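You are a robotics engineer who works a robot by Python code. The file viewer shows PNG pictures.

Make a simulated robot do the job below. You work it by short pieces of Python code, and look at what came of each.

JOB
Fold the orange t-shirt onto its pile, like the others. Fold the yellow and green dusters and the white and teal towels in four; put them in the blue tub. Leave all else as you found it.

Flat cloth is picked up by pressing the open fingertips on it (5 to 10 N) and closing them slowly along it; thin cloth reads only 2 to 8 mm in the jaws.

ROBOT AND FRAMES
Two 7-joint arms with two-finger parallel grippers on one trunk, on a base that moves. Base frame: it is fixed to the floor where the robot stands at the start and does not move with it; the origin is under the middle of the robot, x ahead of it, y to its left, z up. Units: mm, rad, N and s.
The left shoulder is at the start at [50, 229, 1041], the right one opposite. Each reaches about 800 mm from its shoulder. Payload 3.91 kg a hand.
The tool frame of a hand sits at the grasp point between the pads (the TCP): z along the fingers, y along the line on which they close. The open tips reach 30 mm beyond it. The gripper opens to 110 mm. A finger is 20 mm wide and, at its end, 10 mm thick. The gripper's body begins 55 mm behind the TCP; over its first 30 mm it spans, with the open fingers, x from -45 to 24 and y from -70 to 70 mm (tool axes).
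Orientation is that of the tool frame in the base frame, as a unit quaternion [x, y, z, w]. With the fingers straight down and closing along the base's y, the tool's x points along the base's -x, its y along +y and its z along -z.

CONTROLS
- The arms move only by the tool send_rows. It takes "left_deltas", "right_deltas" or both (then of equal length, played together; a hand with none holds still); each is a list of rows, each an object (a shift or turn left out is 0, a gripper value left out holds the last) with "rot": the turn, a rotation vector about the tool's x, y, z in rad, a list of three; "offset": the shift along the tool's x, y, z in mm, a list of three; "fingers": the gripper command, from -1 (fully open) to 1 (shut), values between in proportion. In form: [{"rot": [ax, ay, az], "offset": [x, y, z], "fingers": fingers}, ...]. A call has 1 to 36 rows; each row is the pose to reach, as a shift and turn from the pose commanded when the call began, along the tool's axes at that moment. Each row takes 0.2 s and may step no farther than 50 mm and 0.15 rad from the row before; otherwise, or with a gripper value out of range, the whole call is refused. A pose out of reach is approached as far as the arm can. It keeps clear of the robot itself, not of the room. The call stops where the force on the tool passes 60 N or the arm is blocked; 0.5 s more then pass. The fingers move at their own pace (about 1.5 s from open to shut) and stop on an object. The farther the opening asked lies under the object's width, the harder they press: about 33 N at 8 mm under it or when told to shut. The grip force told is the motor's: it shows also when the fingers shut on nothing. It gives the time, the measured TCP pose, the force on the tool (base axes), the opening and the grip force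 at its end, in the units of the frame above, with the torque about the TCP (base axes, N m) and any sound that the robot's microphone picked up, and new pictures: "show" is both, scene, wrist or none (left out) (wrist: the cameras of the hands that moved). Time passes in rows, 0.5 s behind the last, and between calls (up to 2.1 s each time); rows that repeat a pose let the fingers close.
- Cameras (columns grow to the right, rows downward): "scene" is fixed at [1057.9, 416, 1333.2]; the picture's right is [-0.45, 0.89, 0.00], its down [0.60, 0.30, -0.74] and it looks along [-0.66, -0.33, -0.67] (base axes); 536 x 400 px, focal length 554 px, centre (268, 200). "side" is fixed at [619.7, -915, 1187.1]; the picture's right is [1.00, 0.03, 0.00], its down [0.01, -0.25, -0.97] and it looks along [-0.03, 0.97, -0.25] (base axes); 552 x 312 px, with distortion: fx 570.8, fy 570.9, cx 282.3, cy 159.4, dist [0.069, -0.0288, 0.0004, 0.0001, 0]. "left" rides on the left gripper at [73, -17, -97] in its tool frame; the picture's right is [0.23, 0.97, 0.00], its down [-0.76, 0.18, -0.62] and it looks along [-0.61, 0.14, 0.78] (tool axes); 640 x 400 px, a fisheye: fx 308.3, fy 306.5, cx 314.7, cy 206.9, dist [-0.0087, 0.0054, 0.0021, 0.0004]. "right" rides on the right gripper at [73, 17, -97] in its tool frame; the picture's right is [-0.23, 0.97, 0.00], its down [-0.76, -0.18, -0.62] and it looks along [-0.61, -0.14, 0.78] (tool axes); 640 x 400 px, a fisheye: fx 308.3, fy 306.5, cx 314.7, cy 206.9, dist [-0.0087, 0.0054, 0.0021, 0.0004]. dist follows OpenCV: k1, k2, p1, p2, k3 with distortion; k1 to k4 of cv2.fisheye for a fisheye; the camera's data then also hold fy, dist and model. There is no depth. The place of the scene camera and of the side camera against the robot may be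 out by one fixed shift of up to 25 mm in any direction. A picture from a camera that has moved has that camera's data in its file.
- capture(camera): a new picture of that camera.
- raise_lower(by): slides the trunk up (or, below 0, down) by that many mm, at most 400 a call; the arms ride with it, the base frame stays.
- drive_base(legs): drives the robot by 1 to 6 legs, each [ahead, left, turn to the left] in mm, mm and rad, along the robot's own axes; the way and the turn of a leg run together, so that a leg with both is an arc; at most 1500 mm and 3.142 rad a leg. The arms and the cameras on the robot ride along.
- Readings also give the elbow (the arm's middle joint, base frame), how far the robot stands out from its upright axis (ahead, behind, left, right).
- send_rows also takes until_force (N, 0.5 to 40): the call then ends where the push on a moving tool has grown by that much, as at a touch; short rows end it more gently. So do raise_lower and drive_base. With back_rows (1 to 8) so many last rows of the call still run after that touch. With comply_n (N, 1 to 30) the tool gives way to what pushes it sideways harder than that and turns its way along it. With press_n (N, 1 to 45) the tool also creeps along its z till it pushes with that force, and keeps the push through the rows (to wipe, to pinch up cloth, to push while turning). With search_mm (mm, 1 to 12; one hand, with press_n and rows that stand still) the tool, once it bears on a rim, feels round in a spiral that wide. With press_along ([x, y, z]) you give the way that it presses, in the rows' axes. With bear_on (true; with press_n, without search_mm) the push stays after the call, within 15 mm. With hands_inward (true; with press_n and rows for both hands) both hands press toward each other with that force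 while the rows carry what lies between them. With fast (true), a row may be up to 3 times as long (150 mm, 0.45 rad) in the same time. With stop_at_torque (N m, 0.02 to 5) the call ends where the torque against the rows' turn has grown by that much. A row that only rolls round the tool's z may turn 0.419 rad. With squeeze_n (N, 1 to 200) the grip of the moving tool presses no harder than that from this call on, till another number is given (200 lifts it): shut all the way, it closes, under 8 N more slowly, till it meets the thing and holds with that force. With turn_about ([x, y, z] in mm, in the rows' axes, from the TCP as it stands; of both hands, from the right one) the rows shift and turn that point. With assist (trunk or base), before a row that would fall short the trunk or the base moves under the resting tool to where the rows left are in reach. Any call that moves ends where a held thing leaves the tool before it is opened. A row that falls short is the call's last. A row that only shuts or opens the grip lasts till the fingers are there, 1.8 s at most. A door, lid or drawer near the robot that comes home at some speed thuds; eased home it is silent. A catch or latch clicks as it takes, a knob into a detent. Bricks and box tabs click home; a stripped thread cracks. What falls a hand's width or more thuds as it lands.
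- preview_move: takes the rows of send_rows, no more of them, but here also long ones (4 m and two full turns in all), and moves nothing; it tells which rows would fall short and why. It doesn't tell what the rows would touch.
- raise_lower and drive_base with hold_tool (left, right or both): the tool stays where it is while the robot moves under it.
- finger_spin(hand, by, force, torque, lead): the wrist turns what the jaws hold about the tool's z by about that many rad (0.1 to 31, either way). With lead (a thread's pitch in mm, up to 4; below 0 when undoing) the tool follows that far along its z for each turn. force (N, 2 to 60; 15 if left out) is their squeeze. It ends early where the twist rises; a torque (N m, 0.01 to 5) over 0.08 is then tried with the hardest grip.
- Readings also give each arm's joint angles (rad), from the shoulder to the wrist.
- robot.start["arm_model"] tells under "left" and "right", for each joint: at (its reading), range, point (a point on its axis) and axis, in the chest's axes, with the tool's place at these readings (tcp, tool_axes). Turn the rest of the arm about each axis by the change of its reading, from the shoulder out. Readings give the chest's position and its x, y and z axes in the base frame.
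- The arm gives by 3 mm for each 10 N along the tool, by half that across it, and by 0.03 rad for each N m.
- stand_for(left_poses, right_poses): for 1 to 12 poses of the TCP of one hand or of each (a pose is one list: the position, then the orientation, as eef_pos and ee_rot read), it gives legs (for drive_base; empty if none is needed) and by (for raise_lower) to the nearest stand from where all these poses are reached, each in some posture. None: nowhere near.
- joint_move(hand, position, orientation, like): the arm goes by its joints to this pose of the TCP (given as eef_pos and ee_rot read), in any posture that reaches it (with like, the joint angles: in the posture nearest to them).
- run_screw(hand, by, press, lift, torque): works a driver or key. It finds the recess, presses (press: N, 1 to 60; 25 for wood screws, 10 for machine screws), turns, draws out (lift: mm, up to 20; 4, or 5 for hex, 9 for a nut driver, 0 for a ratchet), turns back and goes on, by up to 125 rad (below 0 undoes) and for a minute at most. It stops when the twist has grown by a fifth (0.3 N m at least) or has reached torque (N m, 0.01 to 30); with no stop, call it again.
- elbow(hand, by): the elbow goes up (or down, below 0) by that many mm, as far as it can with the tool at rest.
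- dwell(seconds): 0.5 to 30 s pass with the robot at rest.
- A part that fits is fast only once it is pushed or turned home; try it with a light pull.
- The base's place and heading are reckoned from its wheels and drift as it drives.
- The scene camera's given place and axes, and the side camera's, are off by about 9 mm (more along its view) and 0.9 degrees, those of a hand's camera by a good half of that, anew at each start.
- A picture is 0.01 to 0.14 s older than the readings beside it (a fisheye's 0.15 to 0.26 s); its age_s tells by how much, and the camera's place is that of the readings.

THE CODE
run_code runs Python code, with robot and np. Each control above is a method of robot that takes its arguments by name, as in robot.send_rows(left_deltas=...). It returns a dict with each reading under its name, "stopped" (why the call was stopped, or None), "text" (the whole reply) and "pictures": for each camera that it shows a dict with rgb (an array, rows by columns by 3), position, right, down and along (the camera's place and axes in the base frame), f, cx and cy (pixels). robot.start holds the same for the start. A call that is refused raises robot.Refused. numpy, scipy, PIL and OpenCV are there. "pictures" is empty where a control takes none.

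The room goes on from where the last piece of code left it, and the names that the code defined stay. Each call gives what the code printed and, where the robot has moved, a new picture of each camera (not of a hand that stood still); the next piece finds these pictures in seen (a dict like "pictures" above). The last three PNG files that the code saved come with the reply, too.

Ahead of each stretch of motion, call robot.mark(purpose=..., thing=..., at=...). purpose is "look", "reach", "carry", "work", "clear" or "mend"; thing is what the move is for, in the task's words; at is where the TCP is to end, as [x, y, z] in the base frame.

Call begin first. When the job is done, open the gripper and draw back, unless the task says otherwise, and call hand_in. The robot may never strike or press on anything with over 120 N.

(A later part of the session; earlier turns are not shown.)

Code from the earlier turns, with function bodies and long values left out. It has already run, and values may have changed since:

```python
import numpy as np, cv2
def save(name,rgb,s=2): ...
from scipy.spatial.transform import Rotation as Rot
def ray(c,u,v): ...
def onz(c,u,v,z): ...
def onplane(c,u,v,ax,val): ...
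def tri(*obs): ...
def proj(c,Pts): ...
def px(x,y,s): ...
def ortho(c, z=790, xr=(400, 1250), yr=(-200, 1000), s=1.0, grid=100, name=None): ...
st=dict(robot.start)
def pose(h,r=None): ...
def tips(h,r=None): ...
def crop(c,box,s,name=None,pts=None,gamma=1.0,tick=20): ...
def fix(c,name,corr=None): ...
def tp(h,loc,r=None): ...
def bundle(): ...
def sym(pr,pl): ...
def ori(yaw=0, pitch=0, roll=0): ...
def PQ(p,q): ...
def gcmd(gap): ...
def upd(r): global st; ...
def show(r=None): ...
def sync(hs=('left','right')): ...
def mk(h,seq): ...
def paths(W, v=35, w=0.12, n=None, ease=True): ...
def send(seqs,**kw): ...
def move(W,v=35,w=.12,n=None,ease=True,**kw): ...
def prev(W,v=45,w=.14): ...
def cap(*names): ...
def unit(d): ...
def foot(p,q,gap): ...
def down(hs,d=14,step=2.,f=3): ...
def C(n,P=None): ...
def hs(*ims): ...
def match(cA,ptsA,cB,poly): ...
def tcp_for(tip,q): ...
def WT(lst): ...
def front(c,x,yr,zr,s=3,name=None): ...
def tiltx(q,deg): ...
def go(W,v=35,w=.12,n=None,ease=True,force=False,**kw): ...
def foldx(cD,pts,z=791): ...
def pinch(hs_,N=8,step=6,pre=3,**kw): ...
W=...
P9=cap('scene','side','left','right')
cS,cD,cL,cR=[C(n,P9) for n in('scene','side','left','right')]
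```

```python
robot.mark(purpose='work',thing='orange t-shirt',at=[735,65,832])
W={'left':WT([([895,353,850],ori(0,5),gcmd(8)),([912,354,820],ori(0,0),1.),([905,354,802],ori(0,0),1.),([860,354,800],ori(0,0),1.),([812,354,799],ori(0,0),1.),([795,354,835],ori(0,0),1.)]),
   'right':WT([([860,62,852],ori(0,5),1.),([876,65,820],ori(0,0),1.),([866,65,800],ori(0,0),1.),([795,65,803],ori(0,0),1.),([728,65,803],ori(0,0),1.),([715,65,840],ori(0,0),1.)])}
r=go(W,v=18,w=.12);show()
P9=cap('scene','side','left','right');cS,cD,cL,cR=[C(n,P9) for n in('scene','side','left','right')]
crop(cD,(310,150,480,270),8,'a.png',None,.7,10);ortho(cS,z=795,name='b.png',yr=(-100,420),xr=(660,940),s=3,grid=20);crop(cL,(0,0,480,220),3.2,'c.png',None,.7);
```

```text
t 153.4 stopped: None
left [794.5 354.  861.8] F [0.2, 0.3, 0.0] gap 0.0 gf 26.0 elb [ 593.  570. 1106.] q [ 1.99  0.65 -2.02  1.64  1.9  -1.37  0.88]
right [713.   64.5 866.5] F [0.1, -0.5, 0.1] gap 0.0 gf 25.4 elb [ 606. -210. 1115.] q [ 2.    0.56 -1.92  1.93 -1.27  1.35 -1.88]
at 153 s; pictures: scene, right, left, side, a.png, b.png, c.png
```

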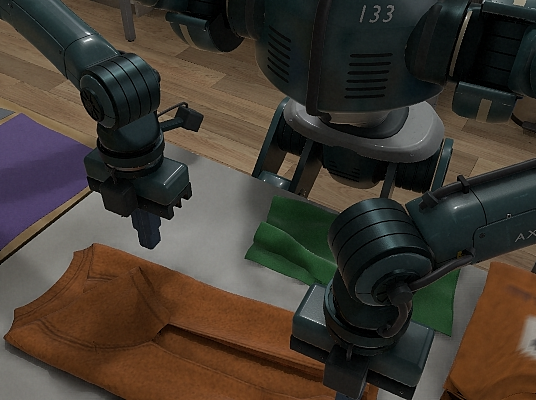

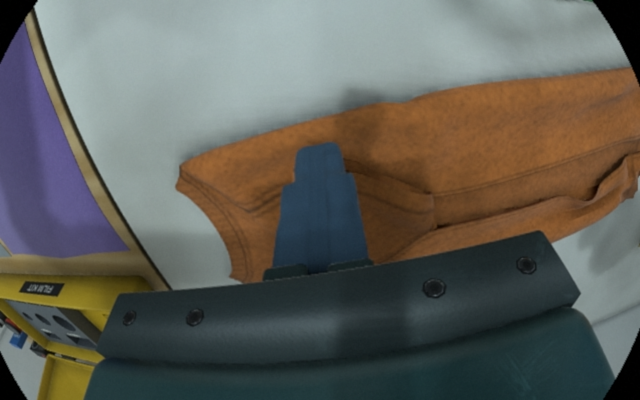

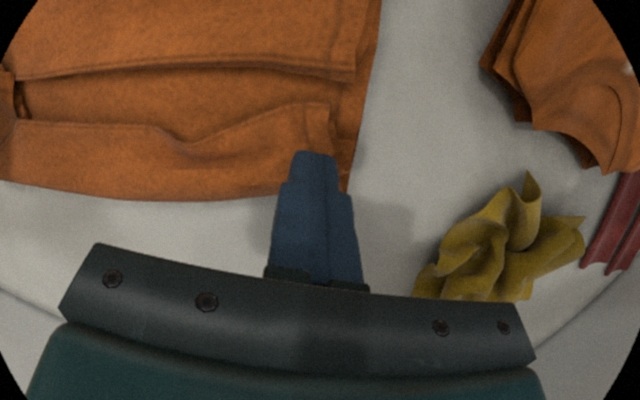

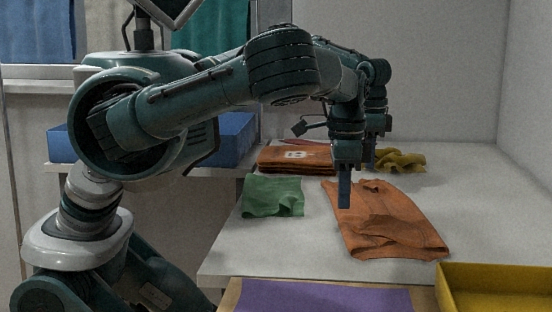

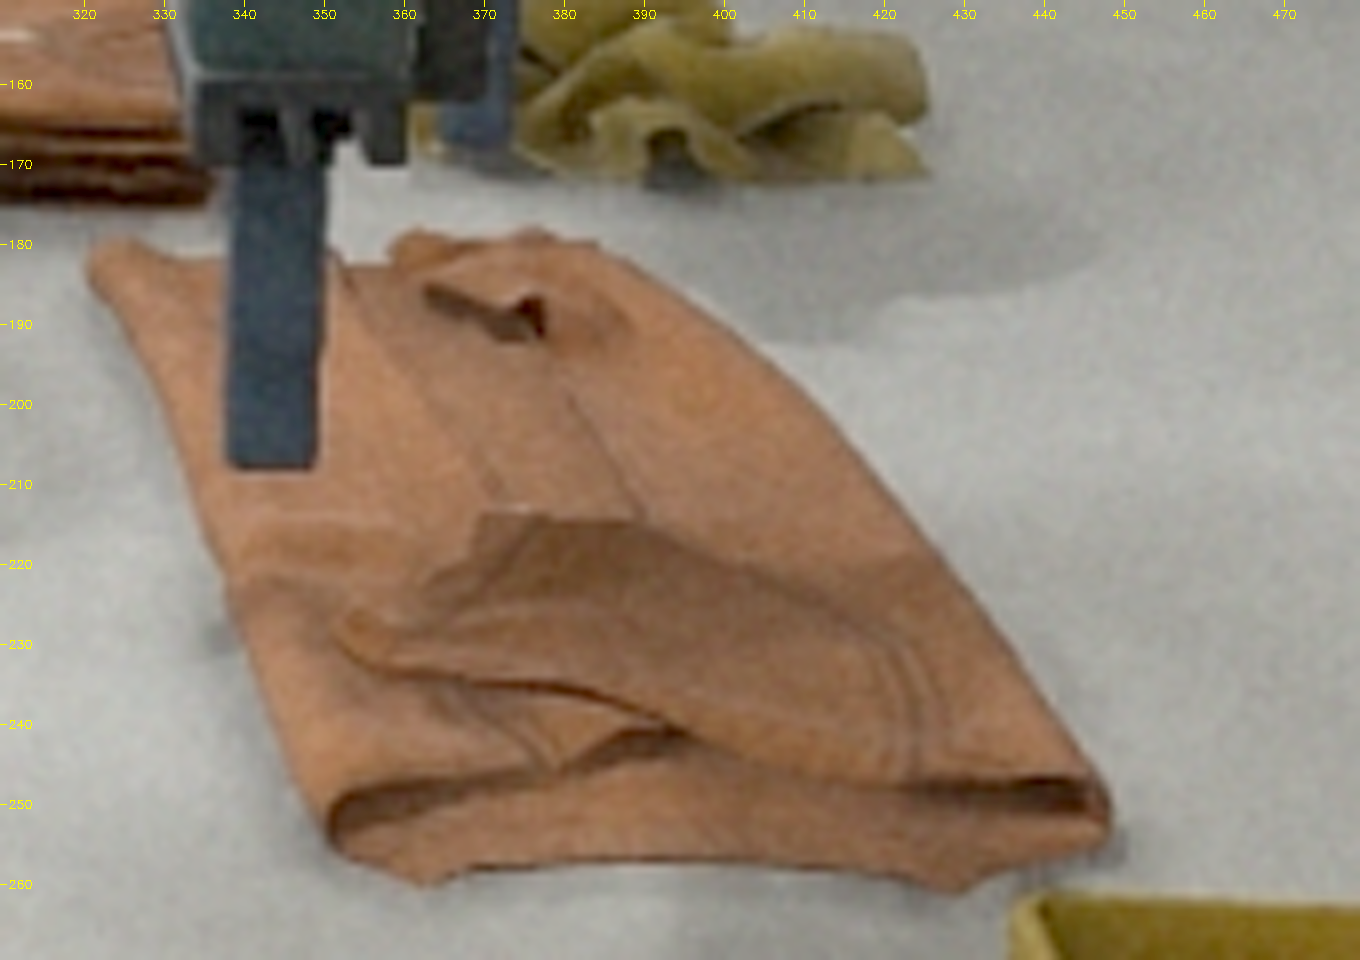

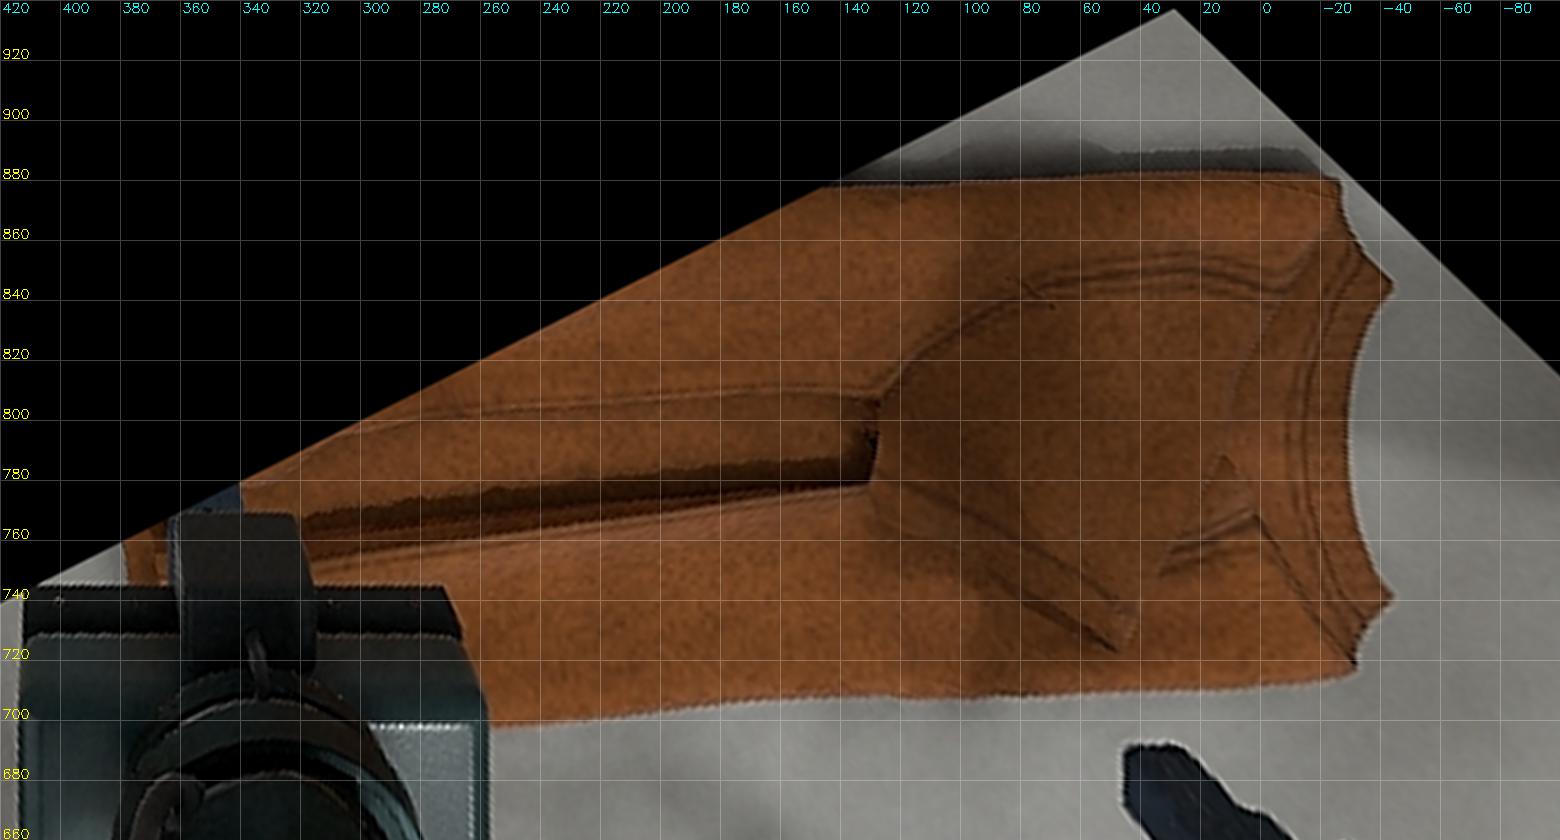

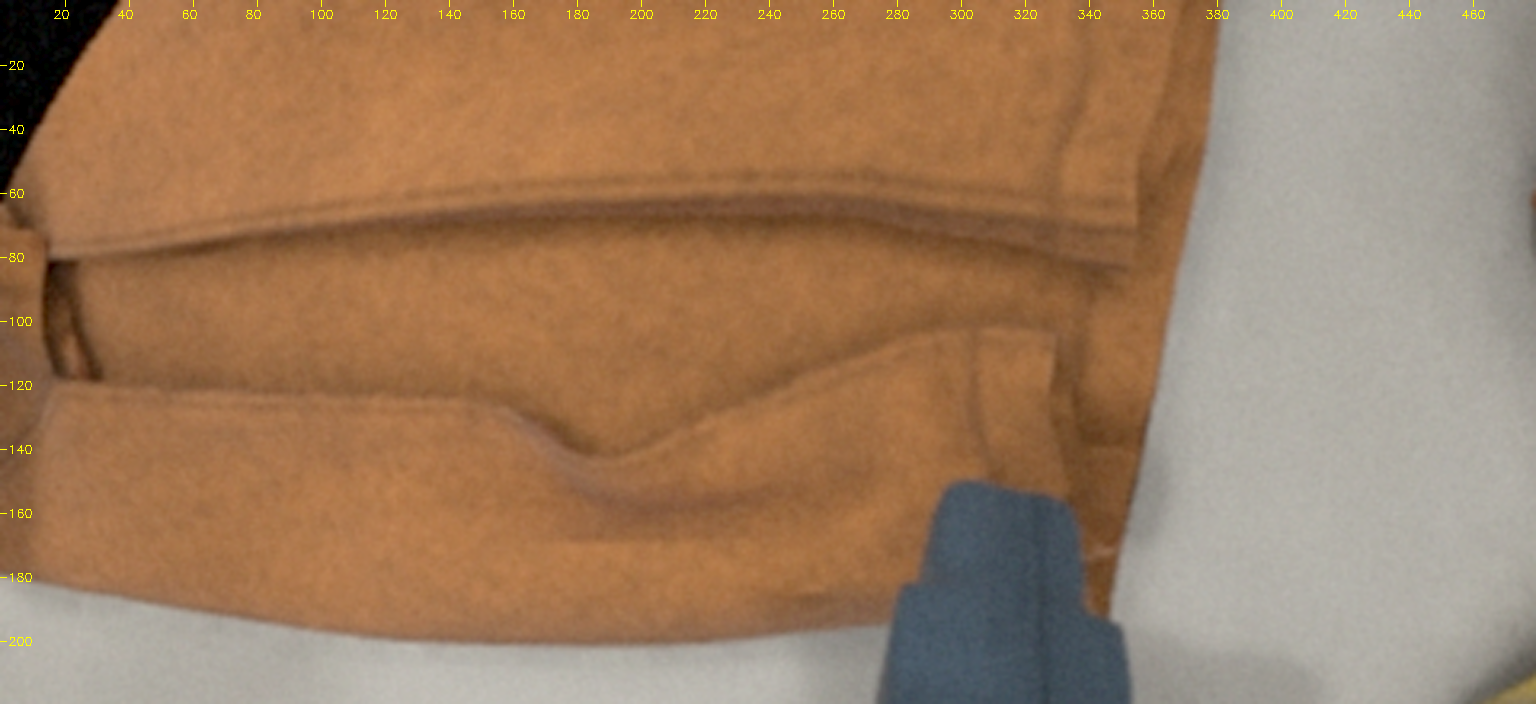

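```python
ortho(cD,z=792,name='a.png',yr=(-120,480),xr=(600,1000),s=2.5,grid=50);ortho(cL,z=794,name='b.png',yr=(100,460),xr=(660,920),s=4,grid=20);ortho(cR,z=794,name='c.png',yr=(-80,400),xr=(660,920),s=3,grid=20);
```

```text
at 153 s; pictures: a.png, b.png, c.png
```

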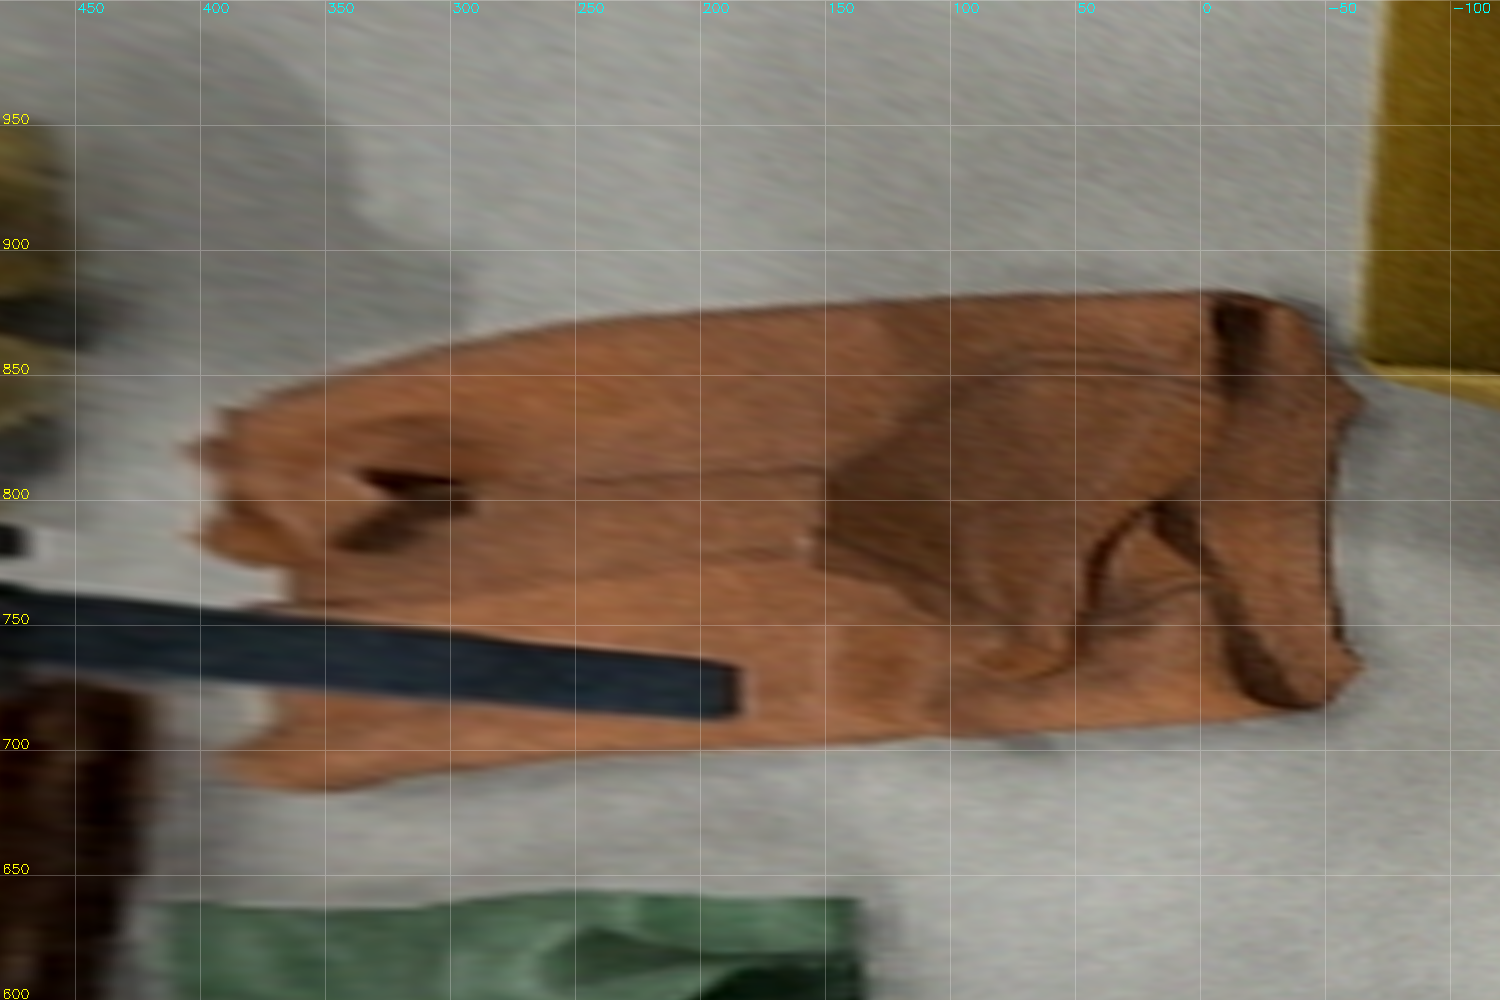

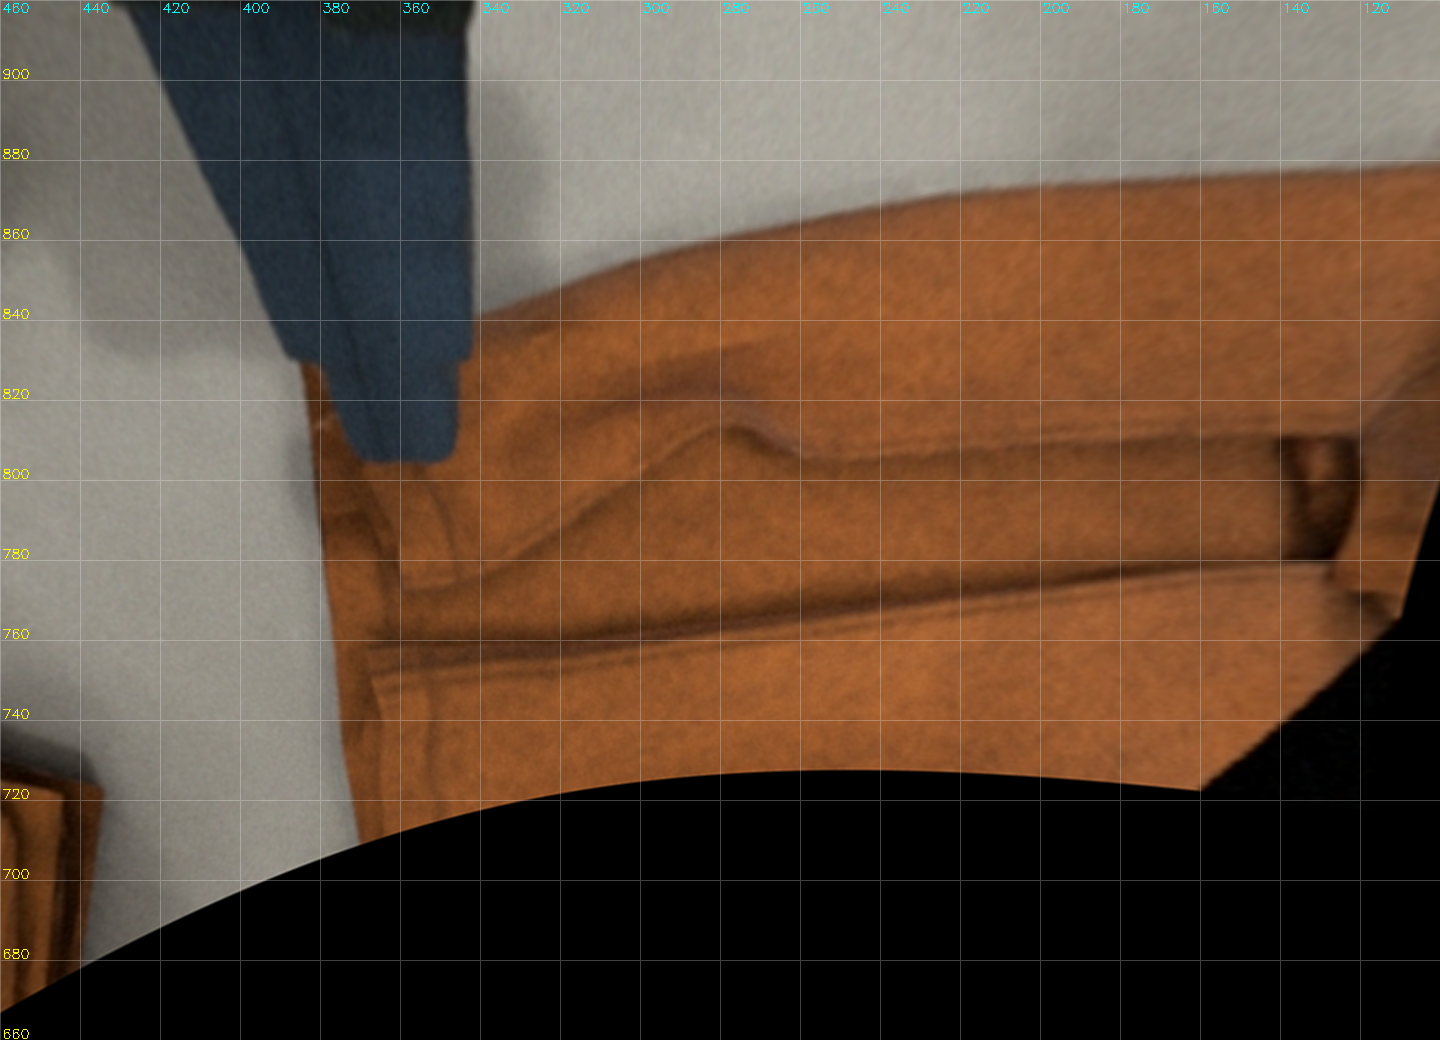

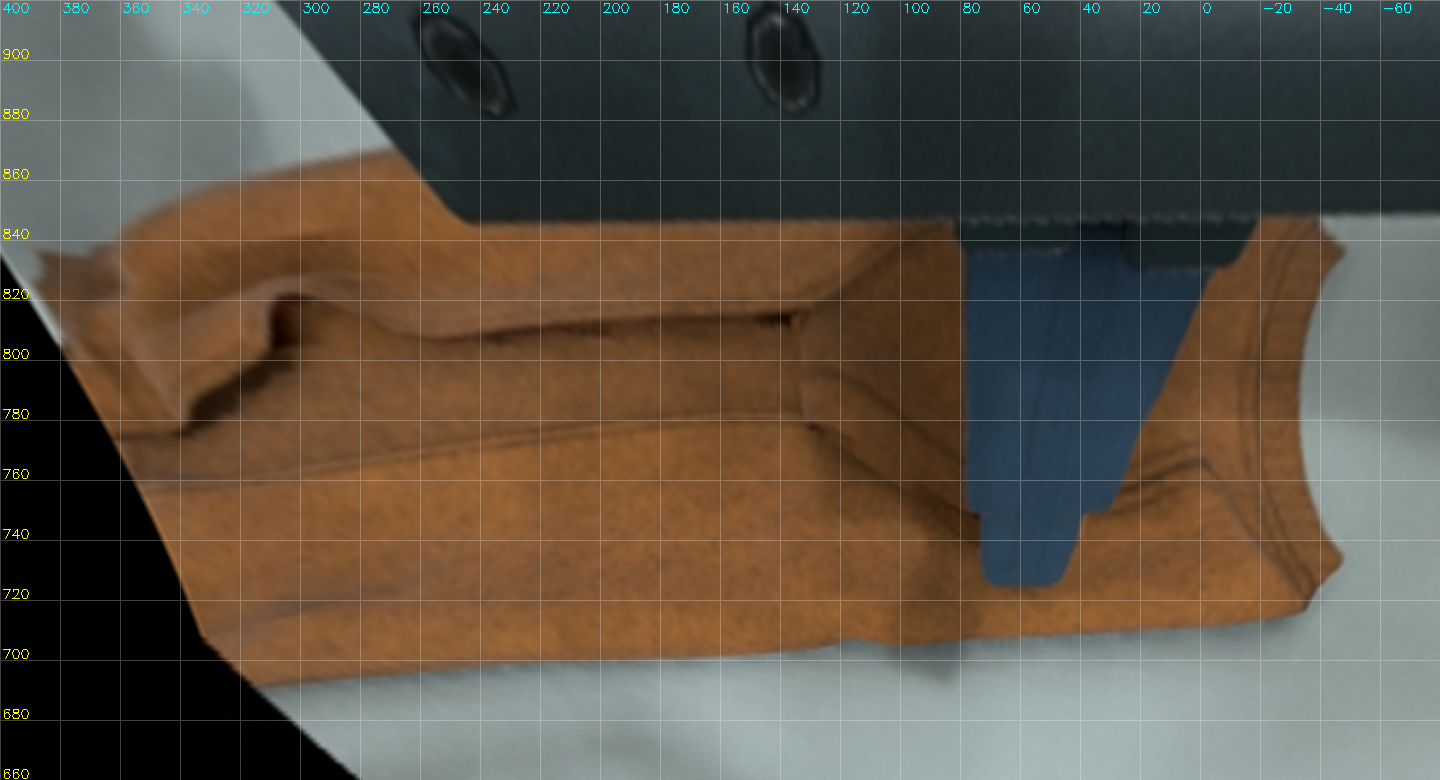

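```python
P=cap('scene','side','left','right')
import inspect
show()
```

```text
t 153.4 stopped: None
left [794.5 354.  861.8] F [0.2, 0.3, 0.0] gap 0.0 gf 26.0 elb [ 593.  570. 1106.] q [ 1.99  0.65 -2.02  1.64  1.9  -1.37  0.88]
right [713.   64.5 866.5] F [0.1, -0.5, 0.1] gap 0.0 gf 25.4 elb [ 606. -210. 1115.] q [ 2.    0.56 -1.92  1.93 -1.27  1.35 -1.88]
at 153 s; pictures: none, as the robot has not moved
```

```python
from PIL import Image
print(type(P), P.keys() if hasattr(P,'keys') else None)
Image.fromarray(P['scene']['rgb']).resize((1072,800),Image.LANCZOS).save('a.png')
Image.fromarray(P['side']['rgb']).resize((1104,624),Image.LANCZOS).save('b.png')
im=ortho(C('scene'),z=792,xr=(440,1000),yr=(-120,700),s=1.5,grid=50,name='c.png')
import dis
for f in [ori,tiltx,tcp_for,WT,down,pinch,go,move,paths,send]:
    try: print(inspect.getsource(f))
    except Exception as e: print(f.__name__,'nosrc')
```

```text
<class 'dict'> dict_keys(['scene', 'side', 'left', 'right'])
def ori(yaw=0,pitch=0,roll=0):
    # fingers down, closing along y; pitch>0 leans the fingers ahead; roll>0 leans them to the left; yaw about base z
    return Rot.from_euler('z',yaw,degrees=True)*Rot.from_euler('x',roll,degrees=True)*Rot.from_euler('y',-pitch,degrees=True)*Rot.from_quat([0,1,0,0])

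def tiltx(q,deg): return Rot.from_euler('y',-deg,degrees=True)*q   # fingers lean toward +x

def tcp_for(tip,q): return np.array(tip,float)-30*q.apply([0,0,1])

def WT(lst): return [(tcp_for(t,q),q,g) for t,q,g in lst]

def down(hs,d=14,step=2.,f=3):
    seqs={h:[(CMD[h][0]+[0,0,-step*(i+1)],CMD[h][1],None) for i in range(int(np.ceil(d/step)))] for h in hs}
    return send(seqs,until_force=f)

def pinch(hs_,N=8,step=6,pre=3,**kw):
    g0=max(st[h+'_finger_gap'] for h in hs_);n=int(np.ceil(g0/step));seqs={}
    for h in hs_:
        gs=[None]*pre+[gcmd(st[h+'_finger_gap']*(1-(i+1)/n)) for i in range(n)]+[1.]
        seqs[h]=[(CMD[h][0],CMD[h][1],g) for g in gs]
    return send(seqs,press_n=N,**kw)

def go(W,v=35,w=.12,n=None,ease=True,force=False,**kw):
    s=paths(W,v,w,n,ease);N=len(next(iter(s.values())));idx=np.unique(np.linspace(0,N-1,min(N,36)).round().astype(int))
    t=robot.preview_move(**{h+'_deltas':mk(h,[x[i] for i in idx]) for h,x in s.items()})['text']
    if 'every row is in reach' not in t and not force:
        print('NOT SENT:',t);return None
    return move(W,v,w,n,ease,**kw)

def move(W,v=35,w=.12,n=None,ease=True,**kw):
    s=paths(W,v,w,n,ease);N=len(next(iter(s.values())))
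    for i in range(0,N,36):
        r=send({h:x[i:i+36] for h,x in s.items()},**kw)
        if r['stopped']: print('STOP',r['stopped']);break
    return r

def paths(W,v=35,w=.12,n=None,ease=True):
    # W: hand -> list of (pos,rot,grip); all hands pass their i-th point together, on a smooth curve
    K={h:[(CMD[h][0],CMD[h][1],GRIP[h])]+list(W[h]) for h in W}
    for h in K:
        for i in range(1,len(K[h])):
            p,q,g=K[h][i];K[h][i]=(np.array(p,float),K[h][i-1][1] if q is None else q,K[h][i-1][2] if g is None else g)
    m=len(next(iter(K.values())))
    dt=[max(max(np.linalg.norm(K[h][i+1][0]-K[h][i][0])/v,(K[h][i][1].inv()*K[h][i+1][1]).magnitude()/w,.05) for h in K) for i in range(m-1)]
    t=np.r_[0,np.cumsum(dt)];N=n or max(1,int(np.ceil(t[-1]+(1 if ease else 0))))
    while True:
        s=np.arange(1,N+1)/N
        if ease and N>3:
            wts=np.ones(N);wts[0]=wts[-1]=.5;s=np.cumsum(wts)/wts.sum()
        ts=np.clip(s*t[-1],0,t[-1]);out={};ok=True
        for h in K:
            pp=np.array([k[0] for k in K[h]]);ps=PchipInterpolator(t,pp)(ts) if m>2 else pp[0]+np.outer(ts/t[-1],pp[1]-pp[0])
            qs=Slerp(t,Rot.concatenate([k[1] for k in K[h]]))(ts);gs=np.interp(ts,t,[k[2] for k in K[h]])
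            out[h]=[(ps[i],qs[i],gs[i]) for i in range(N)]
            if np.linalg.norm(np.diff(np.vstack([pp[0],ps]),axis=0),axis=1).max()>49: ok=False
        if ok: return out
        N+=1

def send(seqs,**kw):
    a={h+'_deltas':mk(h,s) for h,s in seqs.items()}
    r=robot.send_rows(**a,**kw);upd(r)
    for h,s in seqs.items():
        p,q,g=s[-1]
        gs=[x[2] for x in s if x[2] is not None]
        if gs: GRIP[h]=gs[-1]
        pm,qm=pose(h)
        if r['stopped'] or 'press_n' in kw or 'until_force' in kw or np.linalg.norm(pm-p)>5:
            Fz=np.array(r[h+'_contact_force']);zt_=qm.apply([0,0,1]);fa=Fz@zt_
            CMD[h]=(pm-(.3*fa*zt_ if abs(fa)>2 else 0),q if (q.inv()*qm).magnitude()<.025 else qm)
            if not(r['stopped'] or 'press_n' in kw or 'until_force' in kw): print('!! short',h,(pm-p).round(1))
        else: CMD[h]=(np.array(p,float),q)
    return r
at 153 s; pictures: a.png, b.png, c.png
```

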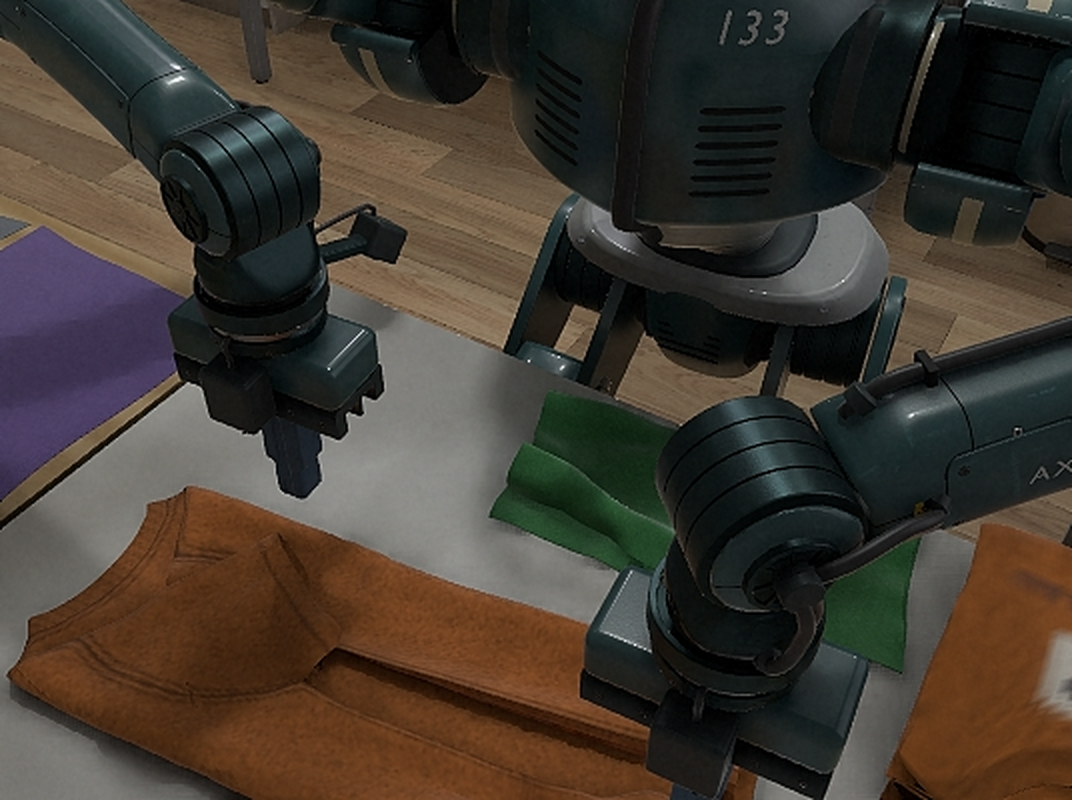

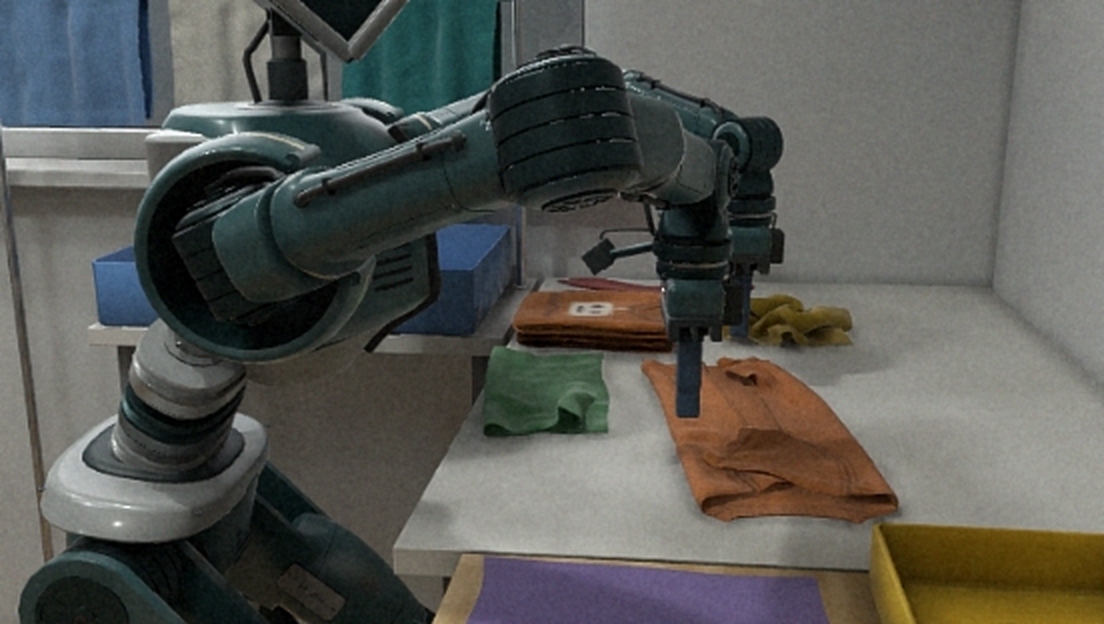

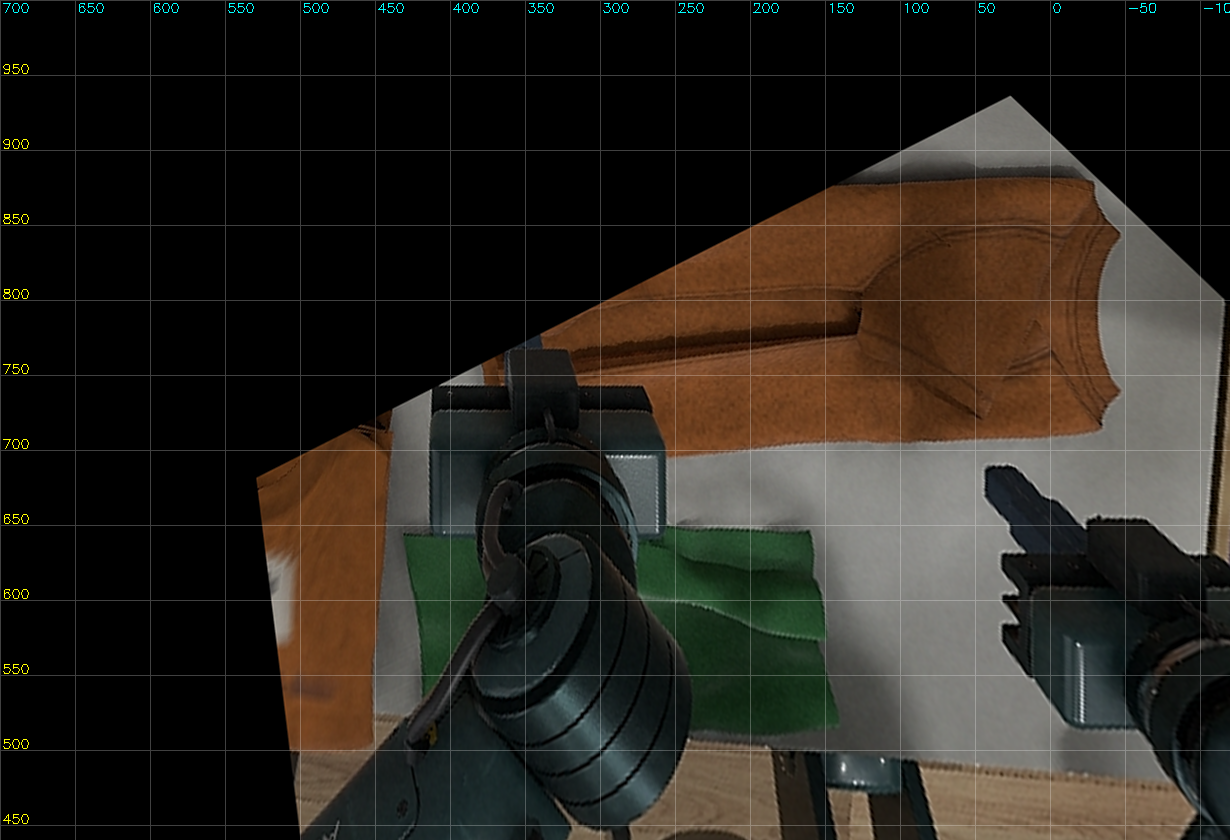

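```python
Image.fromarray(P['right']['rgb']).resize((1280,800),Image.LANCZOS).save('a.png')
im=ortho(C('right'),z=792,xr=(680,920),yr=(-80,200),s=3.5,grid=20,name='b.png')
im=crop(C('side'),(310,160,470,275),7,'c.png')
```

```text
at 153 s; pictures: a.png, b.png, c.png
```

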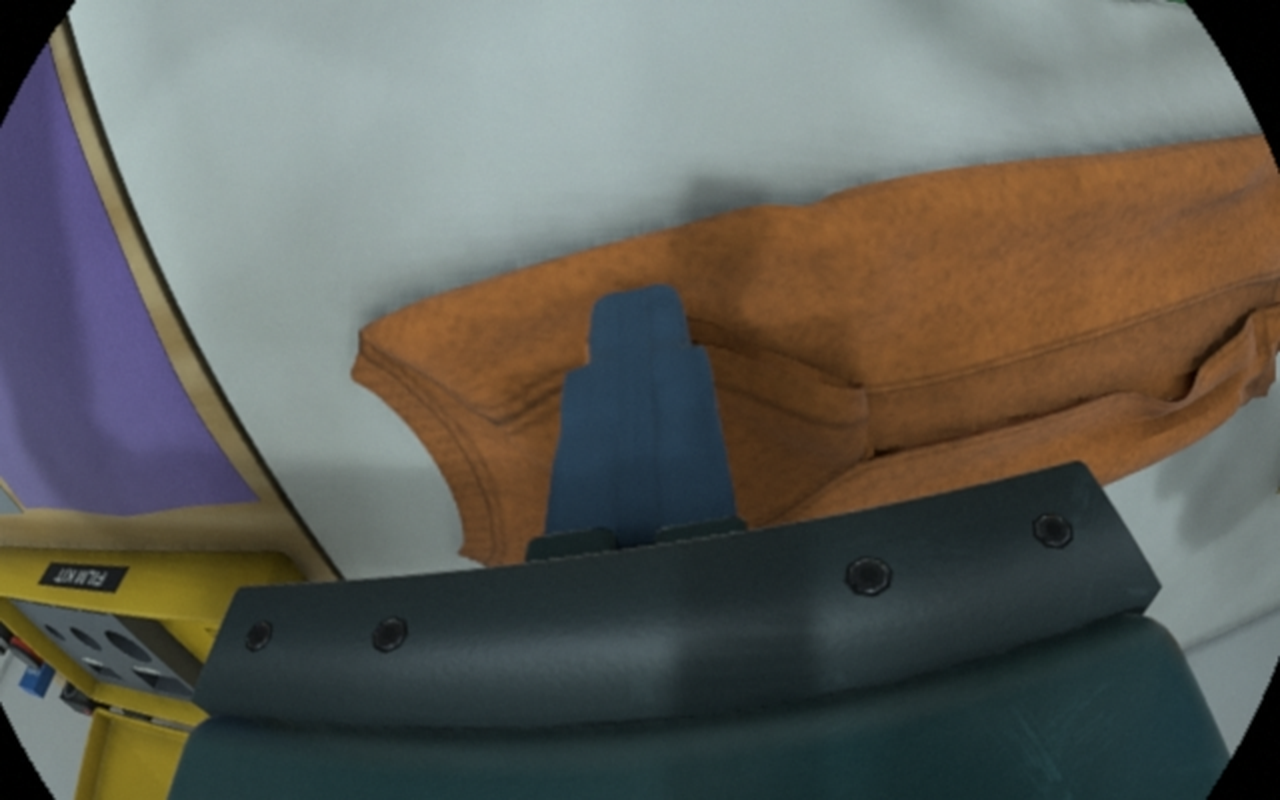

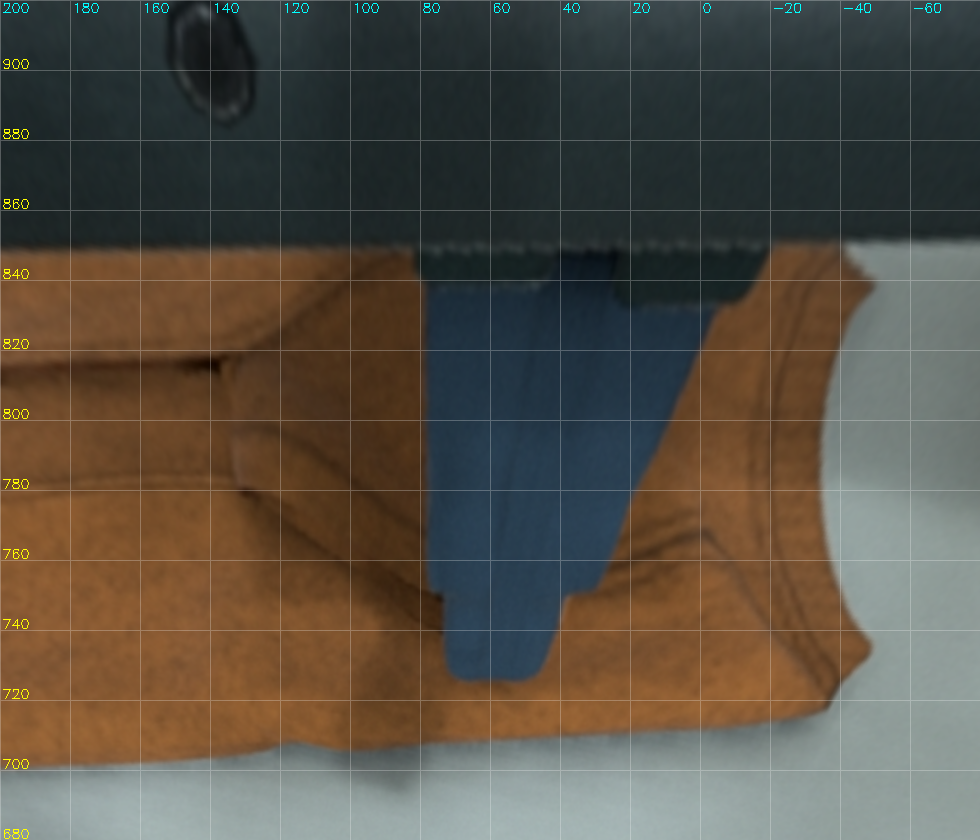

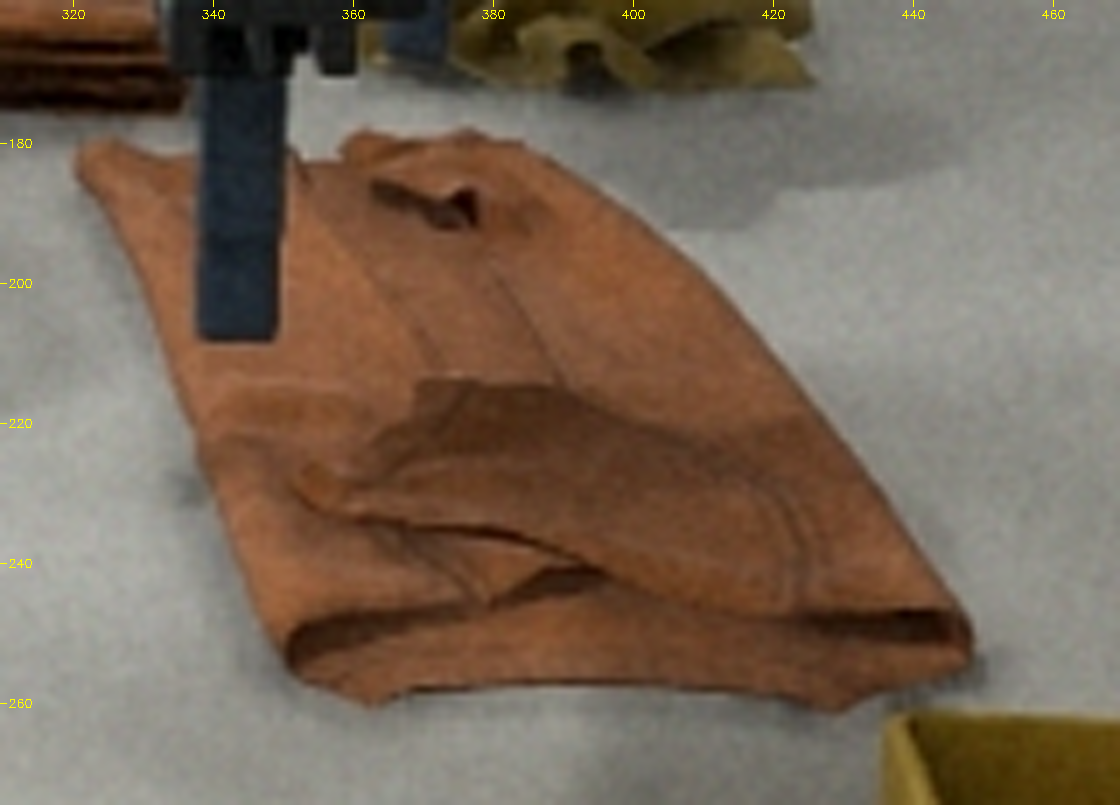

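```python
qn=ori(0,4,4)
tipn=np.array([793,6,803.])
W={'left':WT([((794,200,838),ori(0,2,2),gcmd(35)),((793,50,830),qn,gcmd(50)),(tipn,qn,gcmd(50))]),
   'right':WT([((650,0,850),ori(0,3,0),gcmd(15)),((612,-50,856),ori(10,8,0),gcmd(36)),((605,-56,856),ori(10,8,0),gcmd(36))])}
print(prev(W))
```

```text
9 rows: left hand would fall short: row 9 (row 9: joint 2 at its end (1 is at the shoulder); short by 6.0 mm and 0.0 rad; no clear posture reaches the last pose from here; it does with the base 0.0 mm ahead and -100.0 to the left and the trunk moved by 150.0; with assist the robot looks for a place from which the rows are in reach)
None
at 153 s; pictures: scene, side
```

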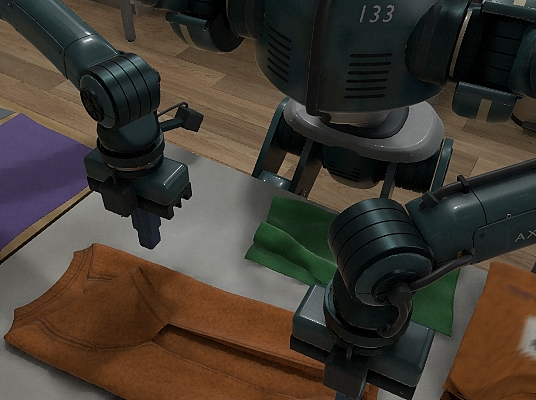

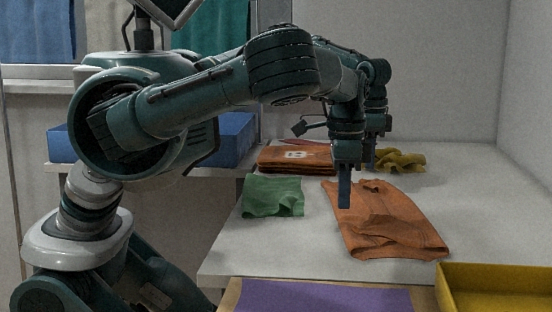

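```python
am=robot.start['arm_model']
from scipy.optimize import least_squares
AM={h:{k:np.array(v,float) for k,v in am[h].items() if k!='slides'} for h in am}
def _rm(a,t):
    K=np.array([[0,-a[2],a[1]],[a[2],0,-a[0]],[-a[1],a[0],0]]);return np.eye(3)+np.sin(t)*K+(1-np.cos(t))*K@K
def fk(h,q,stand=None,jac=False):
    m=AM[h];R=np.eye(3);T=np.zeros(3);pts=[];axs=[]
    if stand is not None:
        R=_rm([0,0,1],np.radians(stand[2]));T=np.array([stand[0],stand[1],stand[3]],float)
    for i in range(7):
        a=m['axis'][i]/np.linalg.norm(m['axis'][i]);p=m['point'][i]
        pts.append(R@p+T);axs.append(R@a)
        Ri=_rm(a,q[i]-m['at'][i]);T=T+R@(p-Ri@p);R=R@Ri
    return R@m['tcp']+T,R@m['tool_axes'].T,np.array(pts),np.array(axs)
def stand_now():
    c=st['chest position'];a=np.array(st['chest axes'])[0];return (c[0],c[1],np.degrees(np.arctan2(a[1],a[0])),c[2])
def ik(h,p,qr,stand,q0,margin=.05,it=60,qref=None):
    lo,hi=AM[h]['range'].T;lo=lo+margin;hi=hi-margin;q=np.clip(np.array(q0,float),lo,hi);Rt=qr.as_matrix();mid=(lo+hi)/2
    for k in range(it):
        P_,R_,pts,axs=fk(h,q,stand)
        e=np.r_[(p-P_)/300,Rot.from_matrix(Rt@R_.T).as_rotvec()]
        if np.linalg.norm(e)<2e-3 and k>2: break
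        J=np.vstack([np.cross(axs,P_-pts).T/300,axs.T])
        w=np.ones(7)
        for _ in range(3):
            Jw=J*w;dq=w*(Jw.T@np.linalg.solve(Jw@Jw.T+1e-3*np.eye(6),e))
            bad=((q+dq<lo)&(q<=lo+1e-6))|((q+dq>hi)&(q>=hi-1e-6))
            if not bad.any(): break
            w[bad]=0
        n=np.abs(dq).max()
        q=np.clip(q+dq*min(1,.3/max(n,1e-9)),lo,hi)
    P_,R_,pts,axs=fk(h,q,stand)
    return q,np.linalg.norm(p-P_),Rot.from_matrix(Rt@R_.T).magnitude(),pts
def chk(h,wp,stand,q0=None,verbose=True):
    q=np.array(st[h+'_joint angles'] if q0 is None else q0);worst=0
    for p,qr,*_ in wp:
        q,ep,er,pts=ik(h,np.array(p,float),qr,stand,q);worst=max(worst,ep+er*200)
        if verbose: print(h[0],np.round(p),'err %.0f %.2f'%(ep,er),'q',q.round(2),'elb',pts[3].round(),'wr',pts[5].round())
    return worst,q
for h in ('left','right'):
    p,R_,pts,_=fk(h,st[h+'_joint angles'],stand_now());print(p.round(1),st[h+'_eef_pos'],pts[3].round(),st[h+'_elbow'])
chk('left',WT([((793,100,830),qn,0),(tipn,qn,0),((793,6,783),qn,0)]),stand_now())
```

```text
[794.8 353.9 861.3] [794.5, 354.0, 861.8] [ 593.  570. 1105.] [592.9, 569.9, 1105.9]
[712.8  64.8 866.1] [713.0, 64.5, 866.5] [ 606. -210. 1114.] [606.0, -210.1, 1115.0]
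l [791.  98. 860.] err 0 0.00 q [ 1.91 -0.1  -1.93  1.19  1.95 -1.4   1.18] elb [ 646.  349. 1103.] wr [ 778.   85. 1049.]
l [791.   4. 833.] err 16 0.05 q [ 1.67 -0.35 -1.69  0.8   1.65 -1.55  1.18] elb [ 638.  272. 1033.] wr [ 781.    8. 1022.]
l [791.   4. 813.] err 16 0.04 q [ 1.64 -0.35 -1.73  0.81  1.65 -1.51  1.19] elb [ 638.  273. 1023.] wr [ 779.    8. 1000.]
at 153 s; pictures: none, as the robot has not moved
```

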